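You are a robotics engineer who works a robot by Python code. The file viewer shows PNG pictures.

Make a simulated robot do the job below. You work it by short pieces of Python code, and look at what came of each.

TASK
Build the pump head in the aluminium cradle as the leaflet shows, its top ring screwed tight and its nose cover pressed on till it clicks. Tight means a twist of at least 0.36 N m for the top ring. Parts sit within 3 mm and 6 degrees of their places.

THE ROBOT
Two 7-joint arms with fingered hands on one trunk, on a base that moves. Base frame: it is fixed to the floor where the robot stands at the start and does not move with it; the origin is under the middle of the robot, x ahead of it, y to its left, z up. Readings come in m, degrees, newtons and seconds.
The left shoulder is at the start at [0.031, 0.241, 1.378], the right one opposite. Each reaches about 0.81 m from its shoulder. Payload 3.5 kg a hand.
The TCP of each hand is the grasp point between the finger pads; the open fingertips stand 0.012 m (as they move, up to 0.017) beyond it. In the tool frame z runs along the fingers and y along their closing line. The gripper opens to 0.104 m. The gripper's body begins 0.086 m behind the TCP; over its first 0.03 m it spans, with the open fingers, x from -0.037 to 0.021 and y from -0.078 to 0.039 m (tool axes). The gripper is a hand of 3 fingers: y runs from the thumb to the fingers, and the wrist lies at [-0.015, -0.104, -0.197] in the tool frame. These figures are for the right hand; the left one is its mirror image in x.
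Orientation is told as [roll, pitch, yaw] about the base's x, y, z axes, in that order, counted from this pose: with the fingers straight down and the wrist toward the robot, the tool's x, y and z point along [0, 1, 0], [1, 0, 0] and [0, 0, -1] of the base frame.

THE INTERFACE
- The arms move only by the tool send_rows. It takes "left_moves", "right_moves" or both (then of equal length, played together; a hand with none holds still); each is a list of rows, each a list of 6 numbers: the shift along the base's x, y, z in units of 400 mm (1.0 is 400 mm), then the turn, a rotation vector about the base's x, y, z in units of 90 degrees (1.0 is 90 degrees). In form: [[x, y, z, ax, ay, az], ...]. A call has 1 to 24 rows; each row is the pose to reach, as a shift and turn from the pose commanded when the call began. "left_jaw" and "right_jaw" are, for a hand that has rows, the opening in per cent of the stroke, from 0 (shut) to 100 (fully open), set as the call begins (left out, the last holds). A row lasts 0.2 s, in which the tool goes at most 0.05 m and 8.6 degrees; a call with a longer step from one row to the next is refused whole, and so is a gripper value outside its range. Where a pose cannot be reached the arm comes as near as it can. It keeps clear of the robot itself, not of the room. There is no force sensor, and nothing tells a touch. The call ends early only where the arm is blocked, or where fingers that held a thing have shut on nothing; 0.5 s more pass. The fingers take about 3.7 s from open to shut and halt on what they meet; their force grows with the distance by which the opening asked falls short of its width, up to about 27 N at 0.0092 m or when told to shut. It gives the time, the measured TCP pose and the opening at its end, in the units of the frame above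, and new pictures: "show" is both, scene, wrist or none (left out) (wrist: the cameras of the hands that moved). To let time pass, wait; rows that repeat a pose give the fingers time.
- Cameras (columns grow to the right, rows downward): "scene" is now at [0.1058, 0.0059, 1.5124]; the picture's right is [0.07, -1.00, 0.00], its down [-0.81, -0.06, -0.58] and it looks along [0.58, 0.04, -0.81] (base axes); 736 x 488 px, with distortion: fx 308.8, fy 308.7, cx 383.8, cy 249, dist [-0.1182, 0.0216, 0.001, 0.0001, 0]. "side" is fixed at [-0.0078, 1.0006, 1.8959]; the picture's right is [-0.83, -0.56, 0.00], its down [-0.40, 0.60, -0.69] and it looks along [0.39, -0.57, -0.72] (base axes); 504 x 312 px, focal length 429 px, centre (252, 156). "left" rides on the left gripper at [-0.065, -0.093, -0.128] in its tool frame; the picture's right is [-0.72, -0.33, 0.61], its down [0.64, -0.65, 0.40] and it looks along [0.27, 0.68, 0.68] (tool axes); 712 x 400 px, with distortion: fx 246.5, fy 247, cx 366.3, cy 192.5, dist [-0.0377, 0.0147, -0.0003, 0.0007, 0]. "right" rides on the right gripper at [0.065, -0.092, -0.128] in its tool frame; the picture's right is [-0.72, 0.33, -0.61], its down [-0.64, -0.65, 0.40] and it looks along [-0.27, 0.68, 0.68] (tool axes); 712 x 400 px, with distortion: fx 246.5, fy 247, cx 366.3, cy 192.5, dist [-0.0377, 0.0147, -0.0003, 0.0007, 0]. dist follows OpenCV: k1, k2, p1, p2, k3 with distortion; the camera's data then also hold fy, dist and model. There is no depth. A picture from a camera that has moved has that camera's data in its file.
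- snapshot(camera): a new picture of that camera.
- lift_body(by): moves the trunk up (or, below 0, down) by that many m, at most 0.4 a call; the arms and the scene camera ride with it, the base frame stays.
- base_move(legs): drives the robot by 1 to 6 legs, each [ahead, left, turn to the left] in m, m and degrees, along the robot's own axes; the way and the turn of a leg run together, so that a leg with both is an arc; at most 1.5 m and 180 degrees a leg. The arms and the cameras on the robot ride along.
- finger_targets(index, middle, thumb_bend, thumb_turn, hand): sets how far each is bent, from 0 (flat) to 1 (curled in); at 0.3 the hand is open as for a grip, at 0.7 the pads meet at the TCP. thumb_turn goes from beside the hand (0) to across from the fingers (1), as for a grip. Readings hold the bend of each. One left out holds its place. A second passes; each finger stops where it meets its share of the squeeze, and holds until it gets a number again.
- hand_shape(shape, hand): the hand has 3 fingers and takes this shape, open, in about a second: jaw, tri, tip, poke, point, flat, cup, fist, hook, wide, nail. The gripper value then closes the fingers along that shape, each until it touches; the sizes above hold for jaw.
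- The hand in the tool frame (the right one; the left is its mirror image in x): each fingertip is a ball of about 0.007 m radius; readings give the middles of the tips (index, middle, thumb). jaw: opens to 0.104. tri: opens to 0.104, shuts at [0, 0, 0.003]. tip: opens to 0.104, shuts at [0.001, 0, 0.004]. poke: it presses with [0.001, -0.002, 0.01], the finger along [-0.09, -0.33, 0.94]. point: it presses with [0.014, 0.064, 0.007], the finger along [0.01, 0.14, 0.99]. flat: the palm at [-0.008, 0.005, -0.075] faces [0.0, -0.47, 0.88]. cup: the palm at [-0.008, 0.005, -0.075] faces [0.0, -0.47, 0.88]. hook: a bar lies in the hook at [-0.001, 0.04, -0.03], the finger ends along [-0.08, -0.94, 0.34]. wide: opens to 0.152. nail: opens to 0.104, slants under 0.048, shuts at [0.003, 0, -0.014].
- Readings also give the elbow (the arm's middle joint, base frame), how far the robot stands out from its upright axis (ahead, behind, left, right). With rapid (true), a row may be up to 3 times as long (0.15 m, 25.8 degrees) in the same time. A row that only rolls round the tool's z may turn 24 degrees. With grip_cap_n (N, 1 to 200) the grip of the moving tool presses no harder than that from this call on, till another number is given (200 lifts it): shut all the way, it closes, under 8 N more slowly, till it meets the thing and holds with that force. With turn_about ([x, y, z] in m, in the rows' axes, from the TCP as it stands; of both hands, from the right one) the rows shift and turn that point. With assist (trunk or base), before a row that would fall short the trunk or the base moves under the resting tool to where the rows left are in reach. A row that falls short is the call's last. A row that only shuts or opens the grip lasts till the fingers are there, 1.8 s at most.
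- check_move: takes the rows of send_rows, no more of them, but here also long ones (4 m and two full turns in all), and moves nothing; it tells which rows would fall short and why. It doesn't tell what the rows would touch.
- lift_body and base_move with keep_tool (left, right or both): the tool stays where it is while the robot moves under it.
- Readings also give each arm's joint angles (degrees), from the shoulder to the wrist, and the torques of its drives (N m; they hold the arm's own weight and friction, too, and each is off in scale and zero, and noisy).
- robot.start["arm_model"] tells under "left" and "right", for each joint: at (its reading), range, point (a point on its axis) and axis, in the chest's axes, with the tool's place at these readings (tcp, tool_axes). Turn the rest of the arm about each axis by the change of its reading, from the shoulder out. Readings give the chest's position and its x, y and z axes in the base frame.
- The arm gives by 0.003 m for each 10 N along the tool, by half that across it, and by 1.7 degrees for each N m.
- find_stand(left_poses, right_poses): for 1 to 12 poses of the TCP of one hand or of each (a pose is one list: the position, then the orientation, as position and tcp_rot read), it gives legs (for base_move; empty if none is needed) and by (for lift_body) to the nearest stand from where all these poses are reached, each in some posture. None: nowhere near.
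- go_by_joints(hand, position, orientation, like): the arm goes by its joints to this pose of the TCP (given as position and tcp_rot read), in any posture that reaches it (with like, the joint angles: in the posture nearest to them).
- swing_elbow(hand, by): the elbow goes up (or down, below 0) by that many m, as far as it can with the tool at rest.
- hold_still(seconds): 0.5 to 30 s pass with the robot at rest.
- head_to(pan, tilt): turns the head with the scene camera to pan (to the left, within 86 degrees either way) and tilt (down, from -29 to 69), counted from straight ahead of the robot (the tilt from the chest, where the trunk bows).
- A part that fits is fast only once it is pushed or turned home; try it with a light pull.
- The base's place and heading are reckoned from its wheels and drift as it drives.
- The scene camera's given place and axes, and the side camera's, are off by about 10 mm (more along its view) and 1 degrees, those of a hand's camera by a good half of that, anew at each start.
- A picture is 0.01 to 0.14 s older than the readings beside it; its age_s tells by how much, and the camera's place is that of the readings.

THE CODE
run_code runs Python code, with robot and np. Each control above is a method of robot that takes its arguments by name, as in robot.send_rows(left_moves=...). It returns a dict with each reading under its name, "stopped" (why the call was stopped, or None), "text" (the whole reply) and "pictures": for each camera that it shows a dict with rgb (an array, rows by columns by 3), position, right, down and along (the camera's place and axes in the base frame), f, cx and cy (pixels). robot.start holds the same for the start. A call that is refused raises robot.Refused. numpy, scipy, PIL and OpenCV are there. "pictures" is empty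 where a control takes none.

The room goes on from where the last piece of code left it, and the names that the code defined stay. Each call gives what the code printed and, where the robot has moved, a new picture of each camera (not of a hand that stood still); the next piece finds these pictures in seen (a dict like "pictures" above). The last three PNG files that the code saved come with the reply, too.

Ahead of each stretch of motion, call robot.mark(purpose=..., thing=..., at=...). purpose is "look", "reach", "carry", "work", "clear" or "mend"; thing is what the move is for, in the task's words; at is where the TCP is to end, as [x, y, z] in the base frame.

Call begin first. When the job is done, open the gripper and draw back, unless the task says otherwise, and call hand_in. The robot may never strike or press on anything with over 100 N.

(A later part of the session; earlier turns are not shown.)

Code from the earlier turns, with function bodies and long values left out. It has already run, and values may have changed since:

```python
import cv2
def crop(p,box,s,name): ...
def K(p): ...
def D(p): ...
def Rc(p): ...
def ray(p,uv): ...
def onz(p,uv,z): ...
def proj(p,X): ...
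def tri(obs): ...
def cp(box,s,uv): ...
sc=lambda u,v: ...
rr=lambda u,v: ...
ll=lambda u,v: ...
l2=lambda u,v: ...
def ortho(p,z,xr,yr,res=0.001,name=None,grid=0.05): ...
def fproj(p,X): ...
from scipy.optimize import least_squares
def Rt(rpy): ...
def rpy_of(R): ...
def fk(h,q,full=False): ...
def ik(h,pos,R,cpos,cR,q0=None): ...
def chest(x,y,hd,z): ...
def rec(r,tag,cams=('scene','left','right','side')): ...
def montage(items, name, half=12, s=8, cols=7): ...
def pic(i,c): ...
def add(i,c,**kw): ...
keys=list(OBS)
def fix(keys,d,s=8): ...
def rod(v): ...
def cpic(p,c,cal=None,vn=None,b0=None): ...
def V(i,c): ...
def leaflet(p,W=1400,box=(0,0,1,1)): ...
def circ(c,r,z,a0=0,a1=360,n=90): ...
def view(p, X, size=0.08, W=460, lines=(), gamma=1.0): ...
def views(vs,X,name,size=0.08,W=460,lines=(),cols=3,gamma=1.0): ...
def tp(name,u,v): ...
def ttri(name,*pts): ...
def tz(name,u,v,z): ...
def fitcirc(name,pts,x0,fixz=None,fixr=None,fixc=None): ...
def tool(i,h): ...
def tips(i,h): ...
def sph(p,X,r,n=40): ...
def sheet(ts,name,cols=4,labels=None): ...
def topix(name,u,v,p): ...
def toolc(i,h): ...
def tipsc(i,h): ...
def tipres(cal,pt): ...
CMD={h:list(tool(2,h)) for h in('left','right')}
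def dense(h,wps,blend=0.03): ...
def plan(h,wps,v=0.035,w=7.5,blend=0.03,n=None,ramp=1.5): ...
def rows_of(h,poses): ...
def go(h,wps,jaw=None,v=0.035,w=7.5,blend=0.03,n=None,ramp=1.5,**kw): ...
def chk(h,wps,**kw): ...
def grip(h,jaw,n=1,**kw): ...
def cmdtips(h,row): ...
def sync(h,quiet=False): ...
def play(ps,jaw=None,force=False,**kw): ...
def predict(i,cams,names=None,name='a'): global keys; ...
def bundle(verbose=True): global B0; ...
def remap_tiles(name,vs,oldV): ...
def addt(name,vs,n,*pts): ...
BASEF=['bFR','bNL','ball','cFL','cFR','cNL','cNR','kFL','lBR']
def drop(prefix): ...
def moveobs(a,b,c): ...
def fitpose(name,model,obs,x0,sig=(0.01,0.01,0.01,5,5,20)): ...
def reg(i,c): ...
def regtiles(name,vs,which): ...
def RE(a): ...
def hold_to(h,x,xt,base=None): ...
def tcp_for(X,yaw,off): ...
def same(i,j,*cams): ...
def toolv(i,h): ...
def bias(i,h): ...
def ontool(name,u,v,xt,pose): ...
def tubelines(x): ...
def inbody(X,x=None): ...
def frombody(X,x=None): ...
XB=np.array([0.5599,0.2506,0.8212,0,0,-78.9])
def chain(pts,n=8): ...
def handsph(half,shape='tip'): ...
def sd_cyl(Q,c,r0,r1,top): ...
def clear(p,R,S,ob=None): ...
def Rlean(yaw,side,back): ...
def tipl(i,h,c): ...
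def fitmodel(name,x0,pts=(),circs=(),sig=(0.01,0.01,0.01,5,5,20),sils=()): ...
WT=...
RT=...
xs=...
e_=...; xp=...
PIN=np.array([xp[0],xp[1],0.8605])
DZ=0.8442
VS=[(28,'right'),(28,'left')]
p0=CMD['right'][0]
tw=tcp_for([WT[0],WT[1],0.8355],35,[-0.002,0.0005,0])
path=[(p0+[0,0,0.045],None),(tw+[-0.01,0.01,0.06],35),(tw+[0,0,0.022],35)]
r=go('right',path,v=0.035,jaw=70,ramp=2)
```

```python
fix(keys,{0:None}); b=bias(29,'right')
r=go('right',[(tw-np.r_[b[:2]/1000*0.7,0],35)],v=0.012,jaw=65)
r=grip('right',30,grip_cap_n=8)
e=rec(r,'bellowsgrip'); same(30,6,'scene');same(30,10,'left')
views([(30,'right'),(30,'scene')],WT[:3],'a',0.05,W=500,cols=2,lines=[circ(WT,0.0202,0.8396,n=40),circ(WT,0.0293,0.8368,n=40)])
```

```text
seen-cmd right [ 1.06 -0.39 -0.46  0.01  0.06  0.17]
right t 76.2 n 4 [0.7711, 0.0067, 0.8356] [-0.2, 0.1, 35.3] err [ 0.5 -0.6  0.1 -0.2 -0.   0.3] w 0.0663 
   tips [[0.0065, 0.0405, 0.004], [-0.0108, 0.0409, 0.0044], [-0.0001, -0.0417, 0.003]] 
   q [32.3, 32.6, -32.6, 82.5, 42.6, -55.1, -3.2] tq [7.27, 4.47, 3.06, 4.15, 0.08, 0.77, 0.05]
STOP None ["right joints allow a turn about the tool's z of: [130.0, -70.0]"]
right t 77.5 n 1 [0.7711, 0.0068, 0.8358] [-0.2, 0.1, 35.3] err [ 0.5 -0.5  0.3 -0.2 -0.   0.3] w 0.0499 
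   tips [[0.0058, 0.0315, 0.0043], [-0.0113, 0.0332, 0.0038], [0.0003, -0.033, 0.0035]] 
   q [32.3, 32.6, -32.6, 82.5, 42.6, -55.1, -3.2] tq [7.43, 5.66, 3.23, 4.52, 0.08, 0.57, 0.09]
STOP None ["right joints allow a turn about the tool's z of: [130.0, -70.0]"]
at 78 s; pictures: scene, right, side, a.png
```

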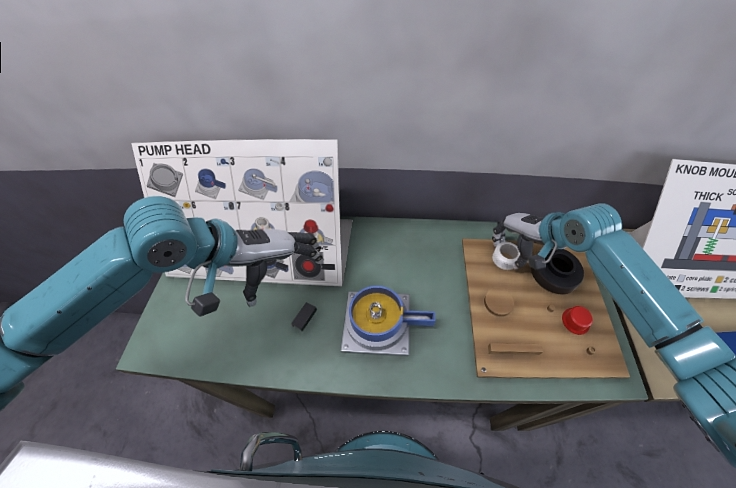

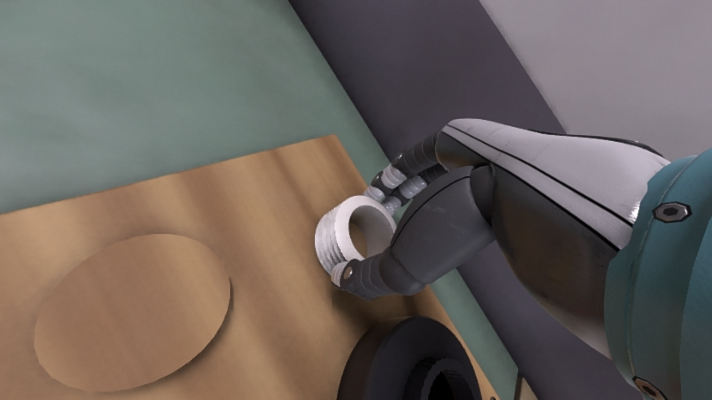

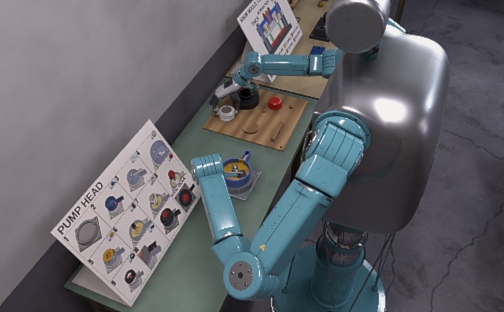

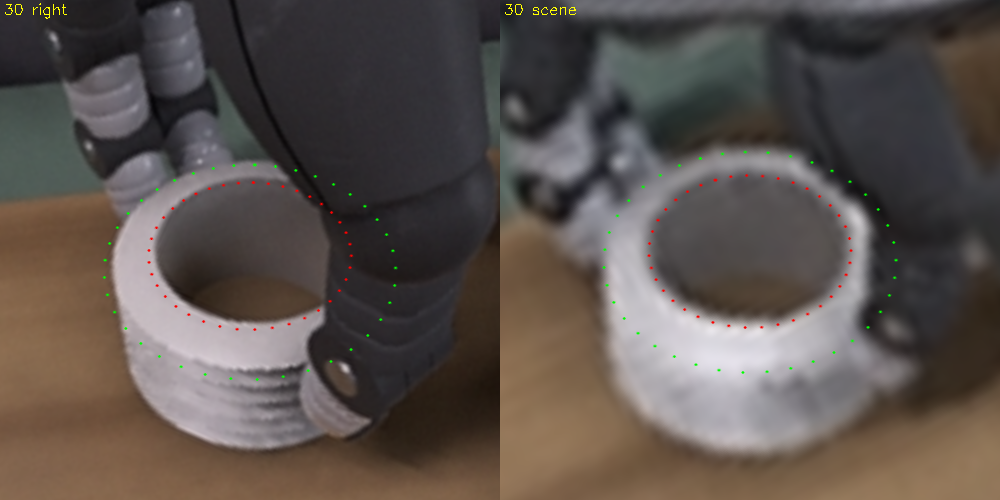

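```python
t1=tcp_for([PIN[0],PIN[1],0.888],35,[-0.003,0.0005,0])+[0.0004,0.0003,0]
robot.mark(purpose='carry',thing='white bellows',at=[float(t1[0]),float(t1[1]),0.872])
p0=CMD['right'][0]
r=go('right',[(p0+[0,0,0.06],35),(t1+[0,0,0.042],35),(t1,35)],v=0.03,blend=0.025,ramp=3)
e=rec(r,'bellowsover'); same(31,6,'scene');same(31,10,'left')
predict(-1,['right'],['cNL','cNR','lBR'],name='b')
VS=[(31,'right'),(31,'left')]
views(VS,PIN+[0,0,0.012],'a',0.05,W=700,cols=2)
```

```text
right t 81.3 n 17 [0.5557, 0.2532, 0.8871] [-0.2, 0.1, 35.3] err [-0.2  0.8 -0.9 -0.2 -0.   0.3] w 0.0498 
   tips [[0.0058, 0.0315, 0.0043], [-0.0113, 0.0332, 0.0038], [0.0003, -0.033, 0.0035]] 
   q [25.9, 7.8, -57.8, 111.9, 0.9, -86.1, 36.7] tq [4.92, -3.79, 1.83, 5.15, -0.47, 0.69, 0.11]
STOP None ["right joints allow a turn about the tool's z of: [40.0, -220.0]"]
at 81 s; pictures: scene, right, side, b.png, a.png
```

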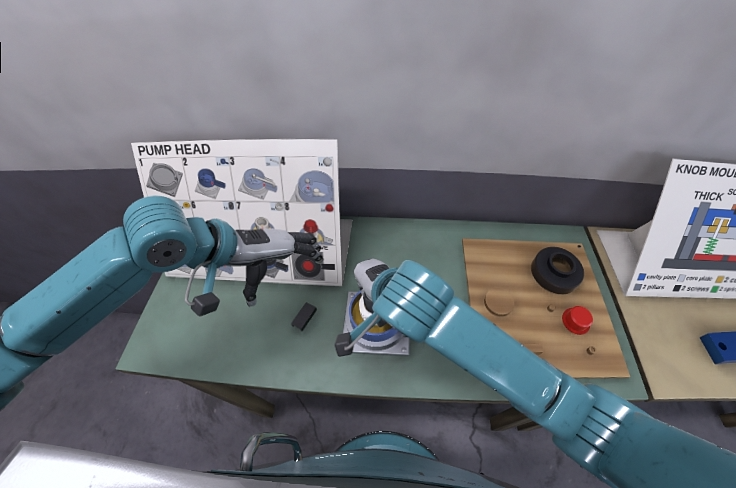

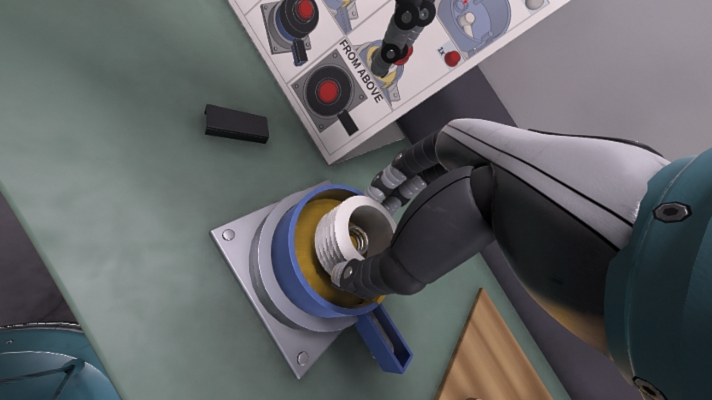

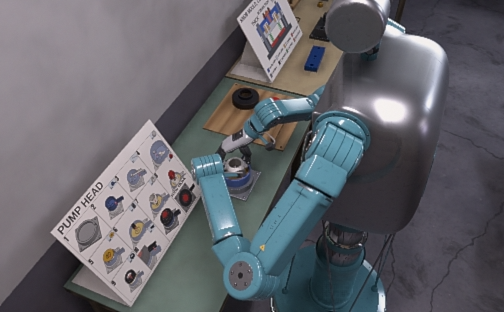

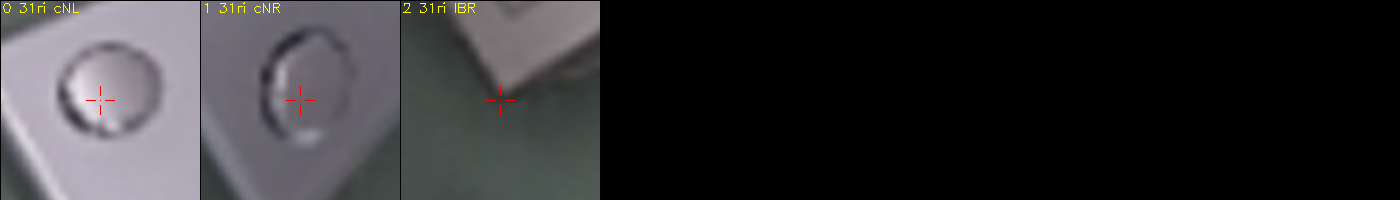

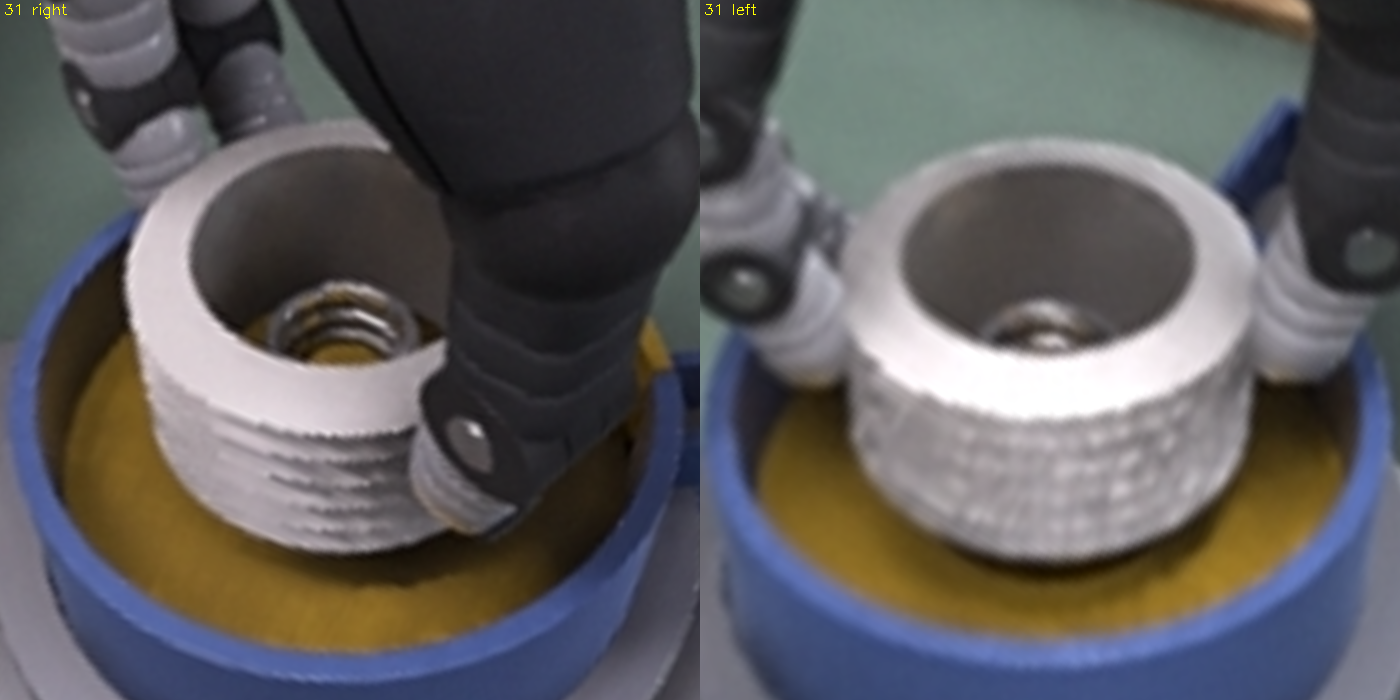

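```python
fix(keys,{0:(10,-10),1:(7,-13),2:(3,-4)})
regtiles('a',VS,[(31,'right')]); bias(31,'right')
xw,e_=fitmodel('a',[PIN[0],PIN[1],0.8605,0,0,0],circs=[(0.0202,0.0316,[(189,262),(345,146),(345,366),(240,178),(235,335),(902,258),(1196,258),(1049,164),(1049,353)]),(0.029,0.0288,[(124,275),(345,436),(200,395),(842,275),(1258,275),(1049,419),(920,383),(1180,383)]),(0.0288,0.002,[(350,553),(230,522),(1049,563),(920,523),(1180,523)])],sig=(.01,.01,.01,3,3,.01));print(xw,e_)
xr,e_=fitmodel('a',XB,circs=[(0.0465,0.0425,[(35,415),(350,652),(150,596),(560,588),(662,420),(724,400),(1049,637),(850,582),(1250,577),(1366,420)])],sig=(0.003,0.003,0.0005,.1,.1,.1));print(xr,e_)
print(PIN)
```

```text
reg 31 right [-0.9 -0.5  0. ] [-0.02 -0.02 -0.  ] [-0.1  0.1 -0.  -0.   0.1 -0.1]
seen-cmd right [ 0.28 -0.24 -1.68 -0.05  0.08  0.23]
[0.558  0.2505 0.8592 0.5844 0.4076 0.    ] [ 0.1  0.9 -0.8  0.1 -0.4 -0.7  0.4 -0.6  0.5  0.2 -1.1 -1.  -1.2  0.2  1.  -0.6  0.1 -0.6 -0.8  1.6  0.   0.9]
[  0.5598   0.2492   0.8218  -0.0094   0.0006 -79.    ] [ 0.1 -0.5 -0.3 -0.6 -0.5 -0.3  0.8 -0.8 -0.   0.8]
[0.5576 0.2499 0.8605]
at 81 s; pictures: none, as the robot has not moved
```

```python
p0=CMD['right'][0]
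r=go('right',[(p0+[0.0002,-0.0006,-0.003],None),(p0+[0.0002,-0.0006,-0.015],None)],v=0.006)
e=rec(r,'bellowsin'); same(32,6,'scene');same(32,10,'left')
VS=[(32,'right'),(32,'left')]
views(VS,PIN+[0,0,0.005],'a',0.055,W=600,cols=2,lines=[circ(PIN,0.0202,DZ+0.0316,n=40)])
```

```text
right t 82.5 n 5 [0.5563, 0.2519, 0.8734] [-0.2, 0.1, 35.3] err [ 0.2  0.1  0.4 -0.2 -0.   0.3] w 0.0493 
   tips [[0.0058, 0.0315, 0.0043], [-0.0113, 0.0332, 0.0038], [0.0003, -0.033, 0.0035]] 
   q [25.0, 8.4, -58.1, 110.2, 0.2, -83.4, 36.9] tq [4.79, -3.73, 1.85, 4.85, -0.49, 0.54, 0.11]
STOP None ["right joints allow a turn about the tool's z of: [40.0, -210.0]"]
at 83 s; pictures: scene, right, side, a.png
```

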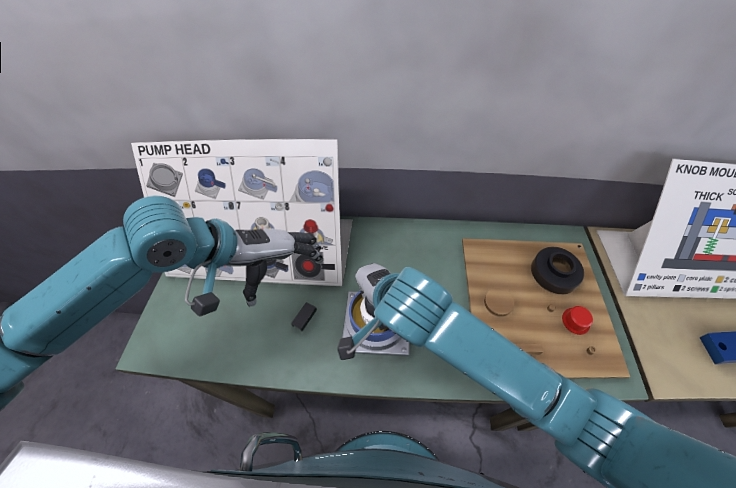

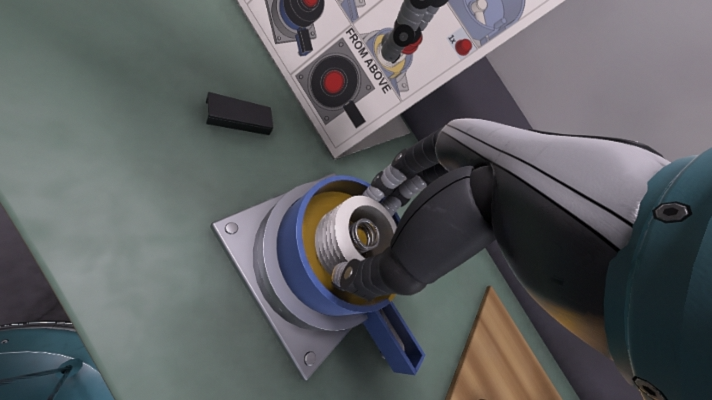

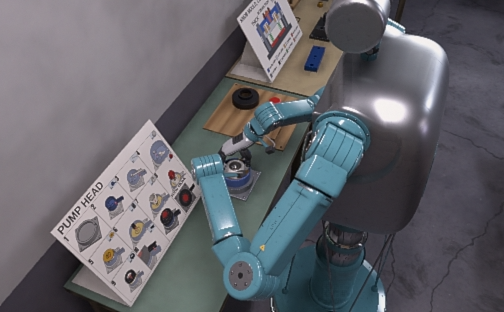

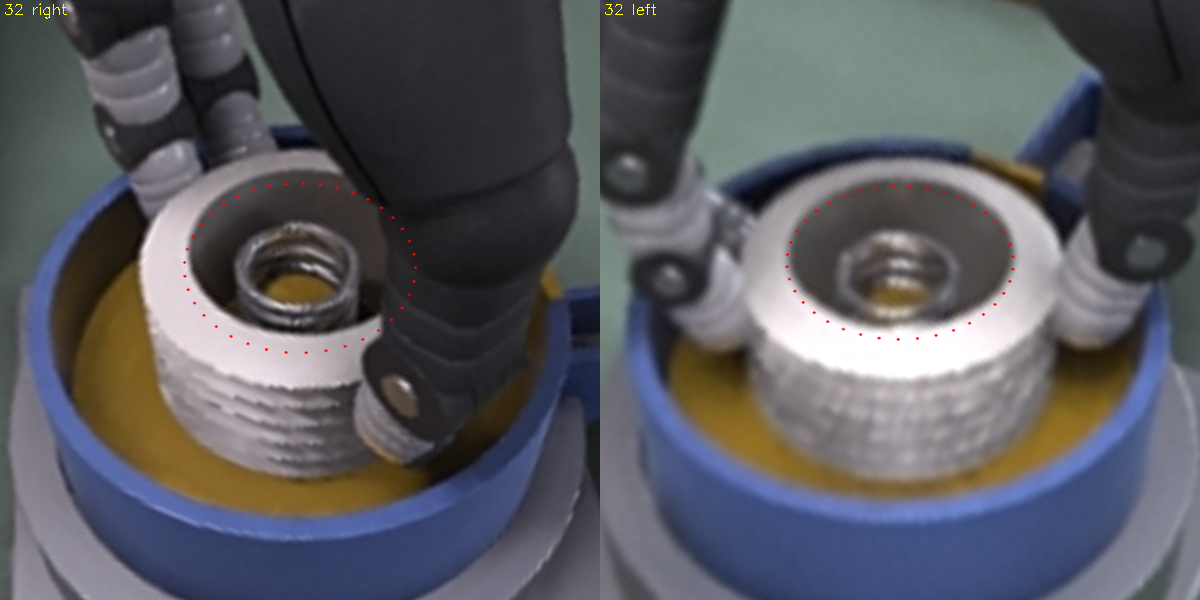

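```python
predict(-1,['right'],['cNL','cNR','lBR'],name='b')
for nm,i in(('c',31),):
    pass
def autoedge(p,X,N,rng=2.5,chan=None,pol=0):
    # X points, N outward 3D normals -> subpixel edge pixel positions
    a=fproj(p,X); n=fproj(p,X+N*1e-4)-a; t=np.gradient(a,axis=0); t/=np.linalg.norm(t,axis=1)[:,None]; m=np.stack([t[:,1],-t[:,0]],1); m*=np.sign((m*n).sum(1))[:,None]
    s=np.arange(-rng-0.5,rng+0.51,0.1); G=(a[:,None]+s[None,:,None]*m[:,None]).astype(np.float32)
    I=cv2.remap(p['rgb'].astype(np.float32),G[...,0],G[...,1],cv2.INTER_CUBIC)
    g=I[:,10:]-I[:,:-10]; ss=s[5:-5]
    g=np.linalg.norm(g,axis=2) if pol==0 else pol*(g@(np.ones(3)/3 if chan is None else np.array(chan,float)))
    k=g.argmax(1); ok=(k>0)&(k<len(ss)-1)
    return (a+ss[k][:,None]*m)[ok]
def autofit(x0,items,sig=(0.005,0.005,0.005,3,3,0.01),it=3,rng=2.5):
    # items: (view,r,w,a0,a1,pol[,chan]) angles in the base frame
    x=np.array(x0,float);x0=x.copy()
    for k in range(it):
        E=[]
        for v,r_,w,a0,a1,pol,*ch in items:
            p=V(*v); R=RE(x[3:]); C=circ((0,0),r_,w,a0-x[5],a1-x[5],max(4,int((a1-a0)/6))); N=np.c_[C[:,:2]/r_,np.zeros(len(C))]
            uv=autoedge(p,C@R.T+x[:3],N@R.T,rng if k<2 else 1.5,ch[0] if ch else None,pol); E.append((r_,w,p['position'],np.array([ray(p,u)[1] for u in uv]).reshape(-1,3)))
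        def f(x,sp=False):
            R=RE(x[3:]);out=[]
            for r_,w,o,d in E:
                o=(o-x[:3])@R;d=d@R;Q=o+d*((w-o[2])/d[:,2])[:,None];out.append((np.hypot(Q[:,0],Q[:,1])-r_)/0.0005)
            if sp: return [(len(o),round(float(np.mean(o))*.5,2),round(float(np.std(o))*.5,2)) for o in out if len(o)]
            return np.concatenate(out+[(x-x0)/np.array(sig)])
        x=least_squares(f,x,x_scale=[.001]*3+[1]*3,loss='soft_l1').x
    return x,f(x,True)
for i in (31,32):
    print(i,*autofit([0.558,0.2502,0.8592 if i==31 else 0.846,0,0,0],[((i,'left'),0.0202,0.0316,0,360,1)],sig=(1e-5,1e-5,.01,.01,.01,.01)))
    print(i,*autofit([0.558,0.2502,0.8592 if i==31 else 0.846,0,0,0],[((i,'left'),0.0202,0.0316,0,360,1)],sig=(.01,.01,.01,2,2,.01)))
d=np.abs(pic(31,'right')['rgb'].astype(float)-pic(32,'right')['rgb']); crop(np.clip(d*3,0,255).astype(np.uint8),(270,160,430,320),4,'c.png')
```

```text
31 [ 0.558   0.2502  0.8589  0.0005 -0.0004 -0.    ] [(60, -0.03, 0.23)]
31 [ 0.5577  0.2496  0.8586 -0.4462  0.5394  0.    ] [(60, 0.0, 0.18)]
32 [ 0.558   0.2502  0.8464  0.0024 -0.0012 -0.    ] [(60, -0.29, 0.54)]
32 [ 0.5582  0.2487  0.845   0.1936  0.5509 -0.    ] [(60, -0.01, 0.17)]
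at 83 s; pictures: b.png, c.png
```

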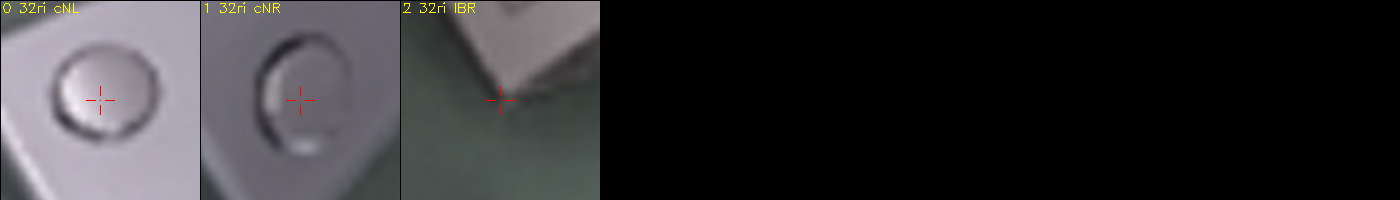

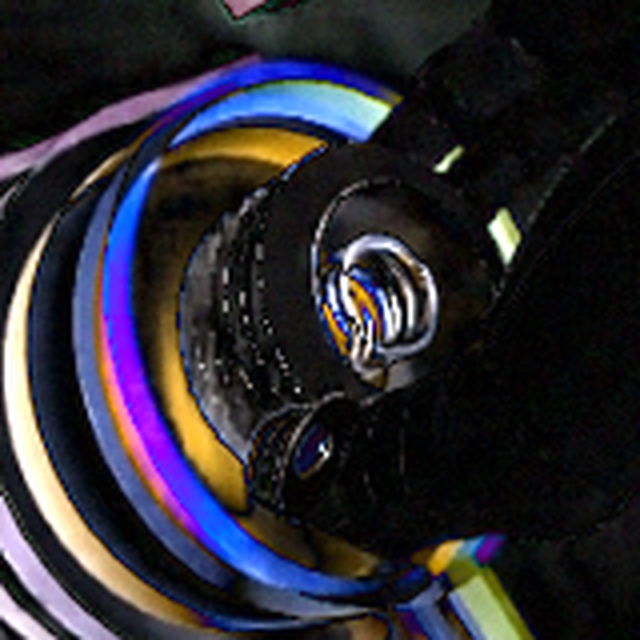

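```python
fix(keys,{0:(6,-6),1:(2,-5),2:(5,-4)}); reg(32,'right')
p0=CMD['right'][0]; yw=55
trd=tcp_for([RT[0],RT[1],0.8315],yw,[-0.002,0.0005,0])
path=[(p0+[0,0,0.045],None),(trd+[-0.003,0.012,0.065],yw),(trd+[0,0,0.025],yw)]
chk('right',path+[(trd,yw)],v=0.04)
robot.mark(purpose='clear',thing='white bellows',at=(p0+[0,0,0.045]).tolist())
r=grip('right',59)
robot.mark(purpose='reach',thing='red button',at=trd.tolist())
r=go('right',path,v=0.04,ramp=2.5)
e=rec(r,'overred'); same(33,6,'scene');same(33,10,'left')
xw,e_=autofit([0.558,0.2495,0.8445,0,0,0],[((33,'left'),0.0202,0.0316,0,360,1),((33,'scene'),0.0202,0.0316,0,360,1)]);print(xw,e_)
sheet([view(V(33,'right'),RT[:3],0.05,460,[circ(RT,0.023,0.8362,n=40),circ(RT,0.029,0.8141,n=40)]),view(V(33,'left'),PIN,0.055,460,[circ(PIN,0.0202,DZ+0.0316,n=40)]),view(V(33,'scene'),PIN,0.055,460,[circ(PIN,0.0202,DZ+0.0316,n=40)])],'a',3)
```

```text
reg 32 right [-0.2 -0.2 -0.3] [-0.02 -0.06 -0.09] [-0.1  0.   0.1 -0.  -0.1  0.1]
14 every row is in reach
right fingertips at the last pose, as now bent (base frame): [[0.662, -0.114, 0.827], [0.677, -0.123, 0.827], [0.63, -0.171, 0.829]]
right t 83.7 n 1 [0.5564, 0.2519, 0.8736] [-0.2, 0.1, 35.3] err [ 0.3  0.1  0.6 -0.2 -0.   0.3] w 0.0609 
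   tips [[0.0058, 0.0383, 0.0045], [-0.0106, 0.0372, 0.0039], [-0.0013, -0.0397, 0.0028]] 
   q [25.0, 8.4, -58.1, 110.3, 0.3, -83.4, 36.9] tq [5.2, -4.9, 1.51, 5.09, -0.4, 0.62, 0.13]
STOP None ["right joints allow a turn about the tool's z of: [40.0, -210.0]"]
right t 87.2 n 15 [0.6497, -0.1436, 0.8564] [-0.1, 0.0, 55.2] err [ 0.8  0.5 -0.1 -0.1 -0.1  0.2] w 0.0611 
   tips [[0.0058, 0.0383, 0.0045], [-0.0112, 0.0379, 0.004], [-0.0013, -0.0397, 0.0028]] 
   q [8.3, 70.0, -27.9, 100.2, 88.3, -39.4, -38.8] tq [4.51, 12.79, 4.36, 2.21, 0.27, 0.36, 0.12]
STOP None ["right joints allow a turn about the tool's z of: [10.0, -160.0]"]
[ 0.5583  0.2489  0.845   0.2553  1.0197 -0.    ] [(60, 0.01, 0.48), (60, 0.01, 0.5)]
at 87 s; pictures: scene, right, side, a.png
```

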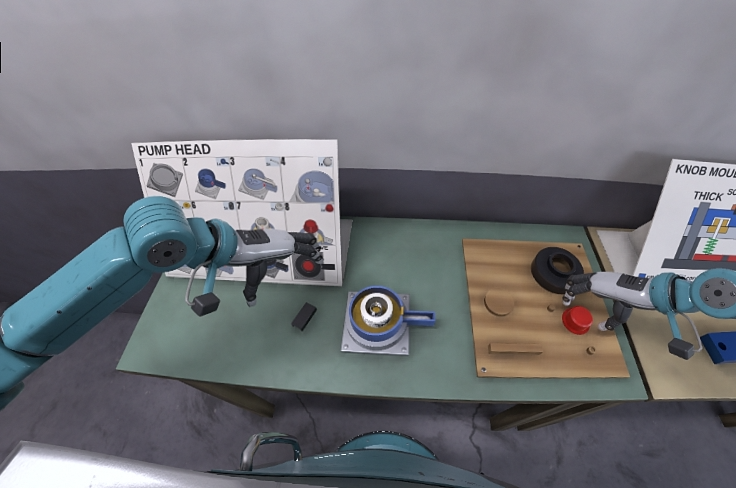

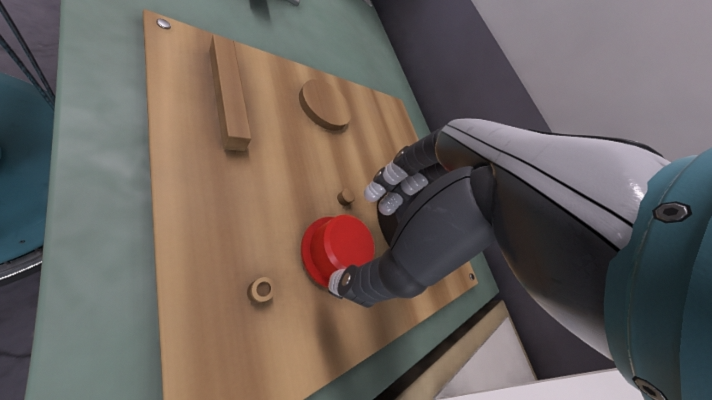

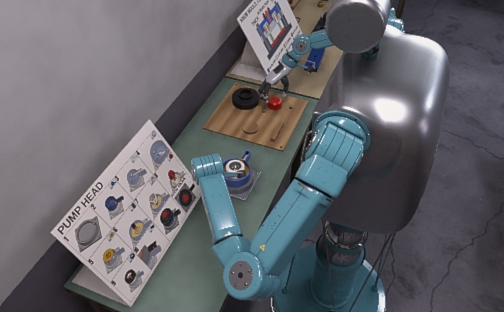

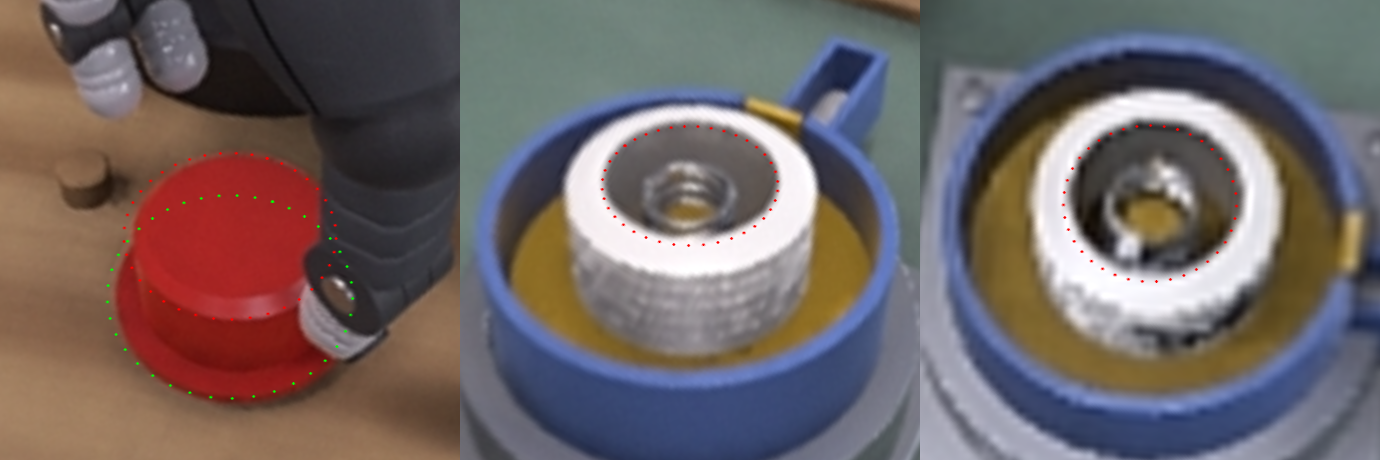

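```python
XW=xw.copy()
xr_,e_=fitmodel('a',[RT[0],RT[1],0.8141,0,0,0],circs=[(0.029,0,[(114,300),(150,371),(236,399),(300,379)]),(0.023,0.0221,[(131,240),(236,320),(170,300)])],sig=(.01,.01,.0003,.1,.1,.01));print(xr_,e_)
b=bias(33,'right'); d=np.r_[xr_[:2]-RT[:2]-b[:2]/1000,0]; print(d)
r=go('right',[(trd+d*0.8,yw)],v=0.012,jaw=54)
r=grip('right',20,grip_cap_n=8)
e=rec(r,'redgrip'); same(34,6,'scene');same(34,10,'left')
views([(34,'right'),(34,'scene')],RT[:3],'a',0.05,W=500,cols=2,lines=[circ(RT,0.023,0.8362,n=40),circ(RT,0.029,0.8141,n=40)])
```

```text
[ 0.6514 -0.1461  0.814   0.0022 -0.0048  0.    ] [-0.3  0.4  0.3 -0.8 -0.2  0.3 -0.1]
seen-cmd right [ 1.23 -0.56 -1.28  0.07 -0.11  0.11]
[-0.0007 -0.0007  0.    ]
right t 88.2 n 4 [0.648, -0.1444, 0.8317] [-0.1, 0.0, 55.2] err [-0.4  0.3  0.2 -0.1 -0.1  0.2] w 0.0559 
   tips [[0.0064, 0.0353, 0.0046], [-0.011, 0.0351, 0.0038], [0.0002, -0.0349, 0.0026]] 
   q [8.1, 66.8, -29.0, 96.5, 87.9, -38.6, -42.2] tq [4.32, 13.2, 4.12, 2.43, 0.32, 0.57, 0.14]
STOP None ["right joints allow a turn about the tool's z of: [10.0, -150.0]"]
right t 89.6 n 1 [0.648, -0.1445, 0.8317] [-0.1, 0.0, 55.2] err [-0.4  0.2  0.2 -0.1 -0.1  0.2] w 0.0406 
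   tips [[0.0077, 0.0257, 0.0042], [-0.011, 0.027, 0.0045], [-0.0003, -0.0276, 0.0032]] 
   q [8.1, 66.8, -29.0, 96.6, 87.8, -38.6, -42.1] tq [4.17, 12.72, 4.22, 2.73, 0.48, 0.45, 0.09]
STOP None ["right joints allow a turn about the tool's z of: [10.0, -150.0]"]
at 90 s; pictures: scene, right, side, a.png
```

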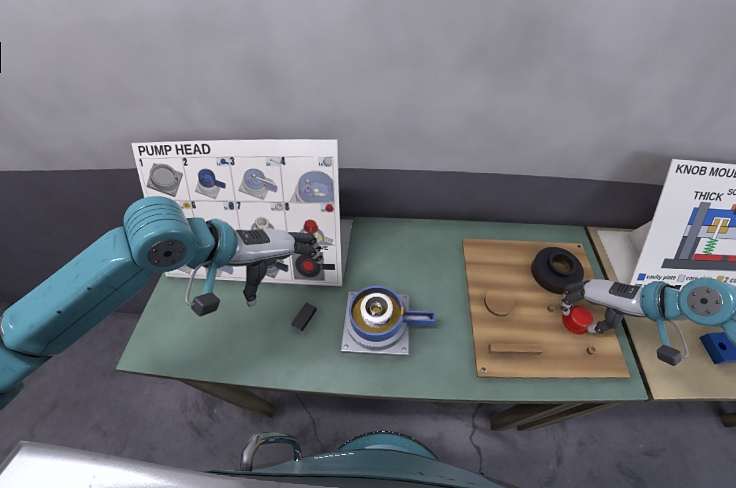

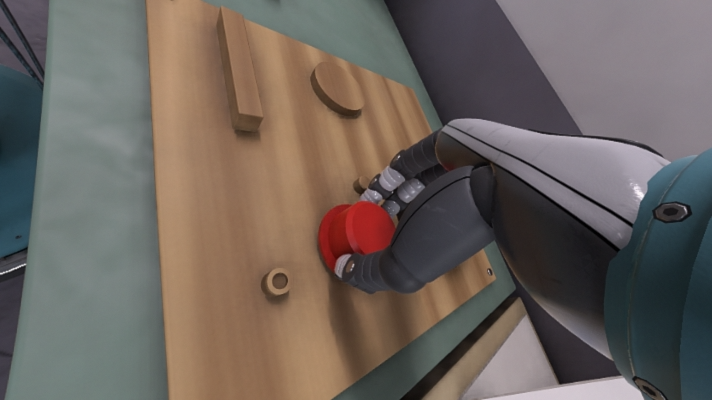

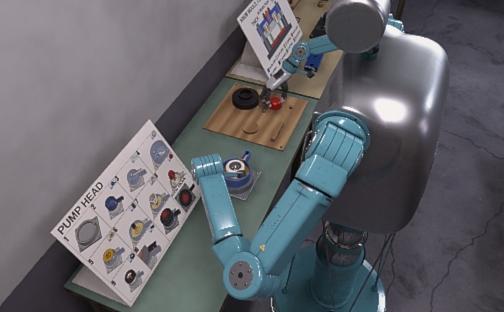

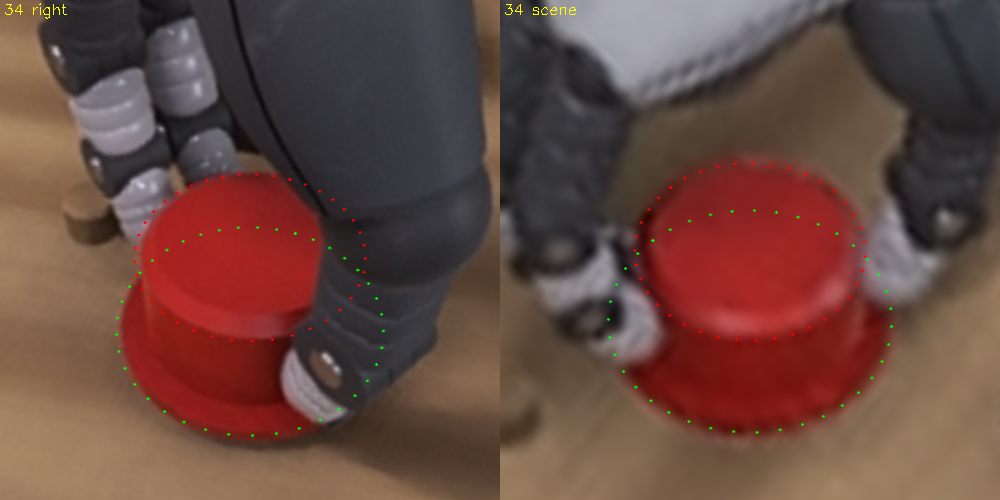

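```python
t1=tcp_for([XW[0],XW[1],0.906],50,[-0.002,0.0005,0])+[0.0,0.0005,0]
robot.mark(purpose='carry',thing='red button',at=[float(t1[0]),float(t1[1]),0.896])
p0=CMD['right'][0]
r=go('right',[(p0+[0,0.0,0.065],55),(t1+[0,-0.003,0.028],50),(t1,50)],v=0.036,blend=0.03,ramp=3)
e=rec(r,'redover'); same(35,6,'scene');same(35,10,'left')
predict(-1,['right'],['cNL','cNR','lBR'],name='b')
VS=[(35,'right'),(35,'left')]
views(VS,PIN+[0,0,0.025],'a',0.05,W=700,cols=2)
```

```text
right t 93.4 n 17 [0.5562, 0.2518, 0.9062] [0.0, 0.0, 50.3] err [-0.2  1.5  0.2  0.   0.   0.3] w 0.0406 
   tips [[0.006, 0.0266, 0.0041], [-0.011, 0.027, 0.0045], [-0.0003, -0.0276, 0.0032]] 
   q [31.2, 12.5, -57.4, 114.2, 15.4, -82.1, 25.5] tq [5.39, -2.85, 2.21, 5.13, -0.46, 0.77, 0.07]
STOP None ["right joints allow a turn about the tool's z of: [50.0, -210.0]"]
at 93 s; pictures: scene, right, side, b.png, a.png
```

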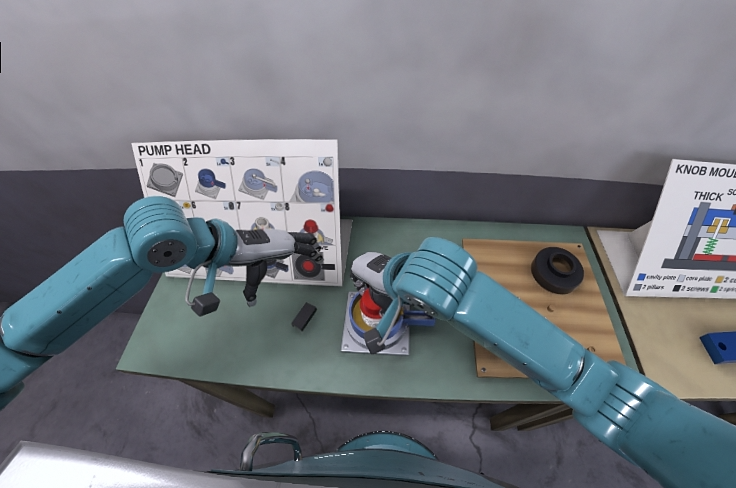

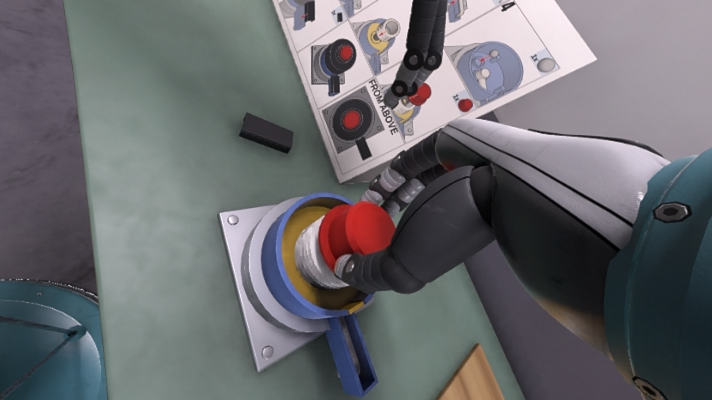

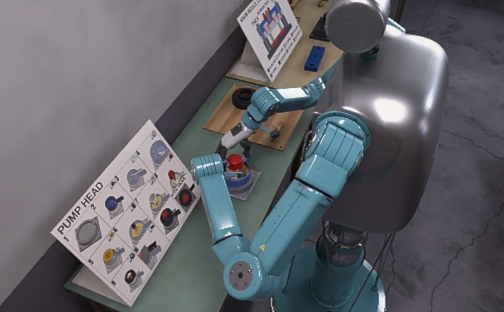

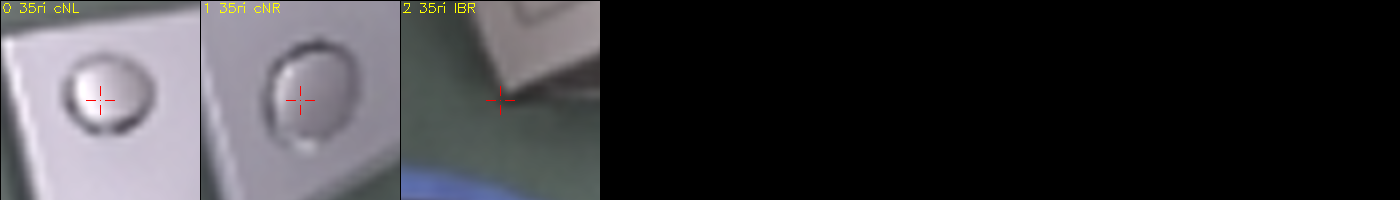

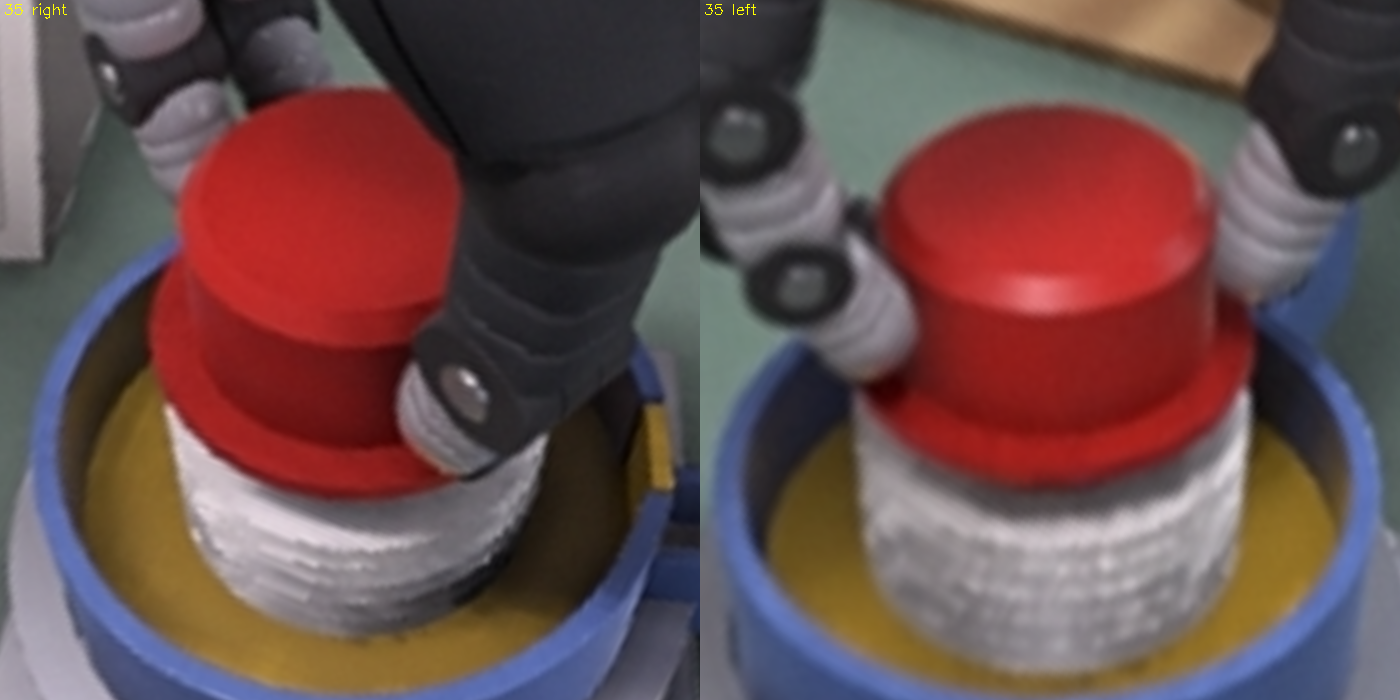

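```python
fix(keys,{0:(9,-6),1:(12,-3),2:(8,-5)})
regtiles('a',VS,[(35,'right')]); bias(35,'right')
xq,e_=fitmodel('a',[XW[0],XW[1],0.8865,0,0,0],circs=[(0.0285,0.001,[(148,325),(1257,335)]),(0.0285,0,[(358,502),(220,455),(1054,492),(1190,452),(920,454)]),(0.0228,0.0242,[(177,222),(358,347),(240,316),(880,215),(1219,215),(1050,317)])],sig=(.01,.01,.01,2,2,.01));print(xq,e_)
xw2,e_=fitmodel('a',XW,circs=[(0.029,0.0288,[(358,551),(1052,541),(240,513),(480,510)]),(0.0288,0.002,[(358,638),(1052,679)])],sils=[(0.029,[(164,412),(550,440),(853,420),(1251,420)])],sig=(.01,.01,.001,.5,.5,.01));print(xw2,e_)
```

```text
reg 35 right [-0.4 -0.  -1.1] [-0.05 -0.06  0.03] [ 0.   0.1 -0.1 -0.1 -0.   0.1]
seen-cmd right [ 0.89  0.37 -1.42  0.03  0.11  0.34]
[ 0.5576  0.2493  0.8862 -1.4859  2.3361  0.    ] [ 0.9  0.5 -0.8 -1.7  1.4  1.1 -0.3 -0.4 -0.5 -1.  -0.7  0.7  0.4]
[0.5581 0.2492 0.8455 0.237  1.4928 0.    ] [-0.1 -0.2 -0.8 -1.  -0.5  1.4 -0.1  0.6 -0.5  1. ]
at 93 s; pictures: none, as the robot has not moved
```

```python
p0=CMD['right'][0]
r=go('right',[(p0+[0.0006,0,-0.002],None),(p0+[0.0006,0.0001,-0.0102],None)],v=0.005)
e=rec(r,'redin'); same(36,6,'scene');same(36,10,'left')
VS=[(36,'right'),(36,'left')]
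views(VS,PIN+[0,0,0.02],'a',0.055,W=600,cols=2)
views([(0,'left'),(10,'right'),(16,'right'),(29,'right'),(36,'scene'),(0,'right')],[0.765,-0.108,0.83],'c',0.07,gamma=0.55)
```

```text
right t 94.4 n 4 [0.5575, 0.2505, 0.8948] [0.0, -0.1, 50.3] err [ 0.5  0.1 -1.   0.1 -0.1  0.3] w 0.0406 
   tips [[0.006, 0.0266, 0.0041], [-0.011, 0.027, 0.0045], [-0.0003, -0.0276, 0.0032]] 
   q [30.4, 12.9, -57.6, 113.2, 14.8, -80.2, 25.2] tq [5.48, -3.66, 2.02, 4.41, -0.42, 0.68, 0.14]
STOP None ["right joints allow a turn about the tool's z of: [50.0, -200.0]"]
at 94 s; pictures: scene, right, side, a.png, c.png
```

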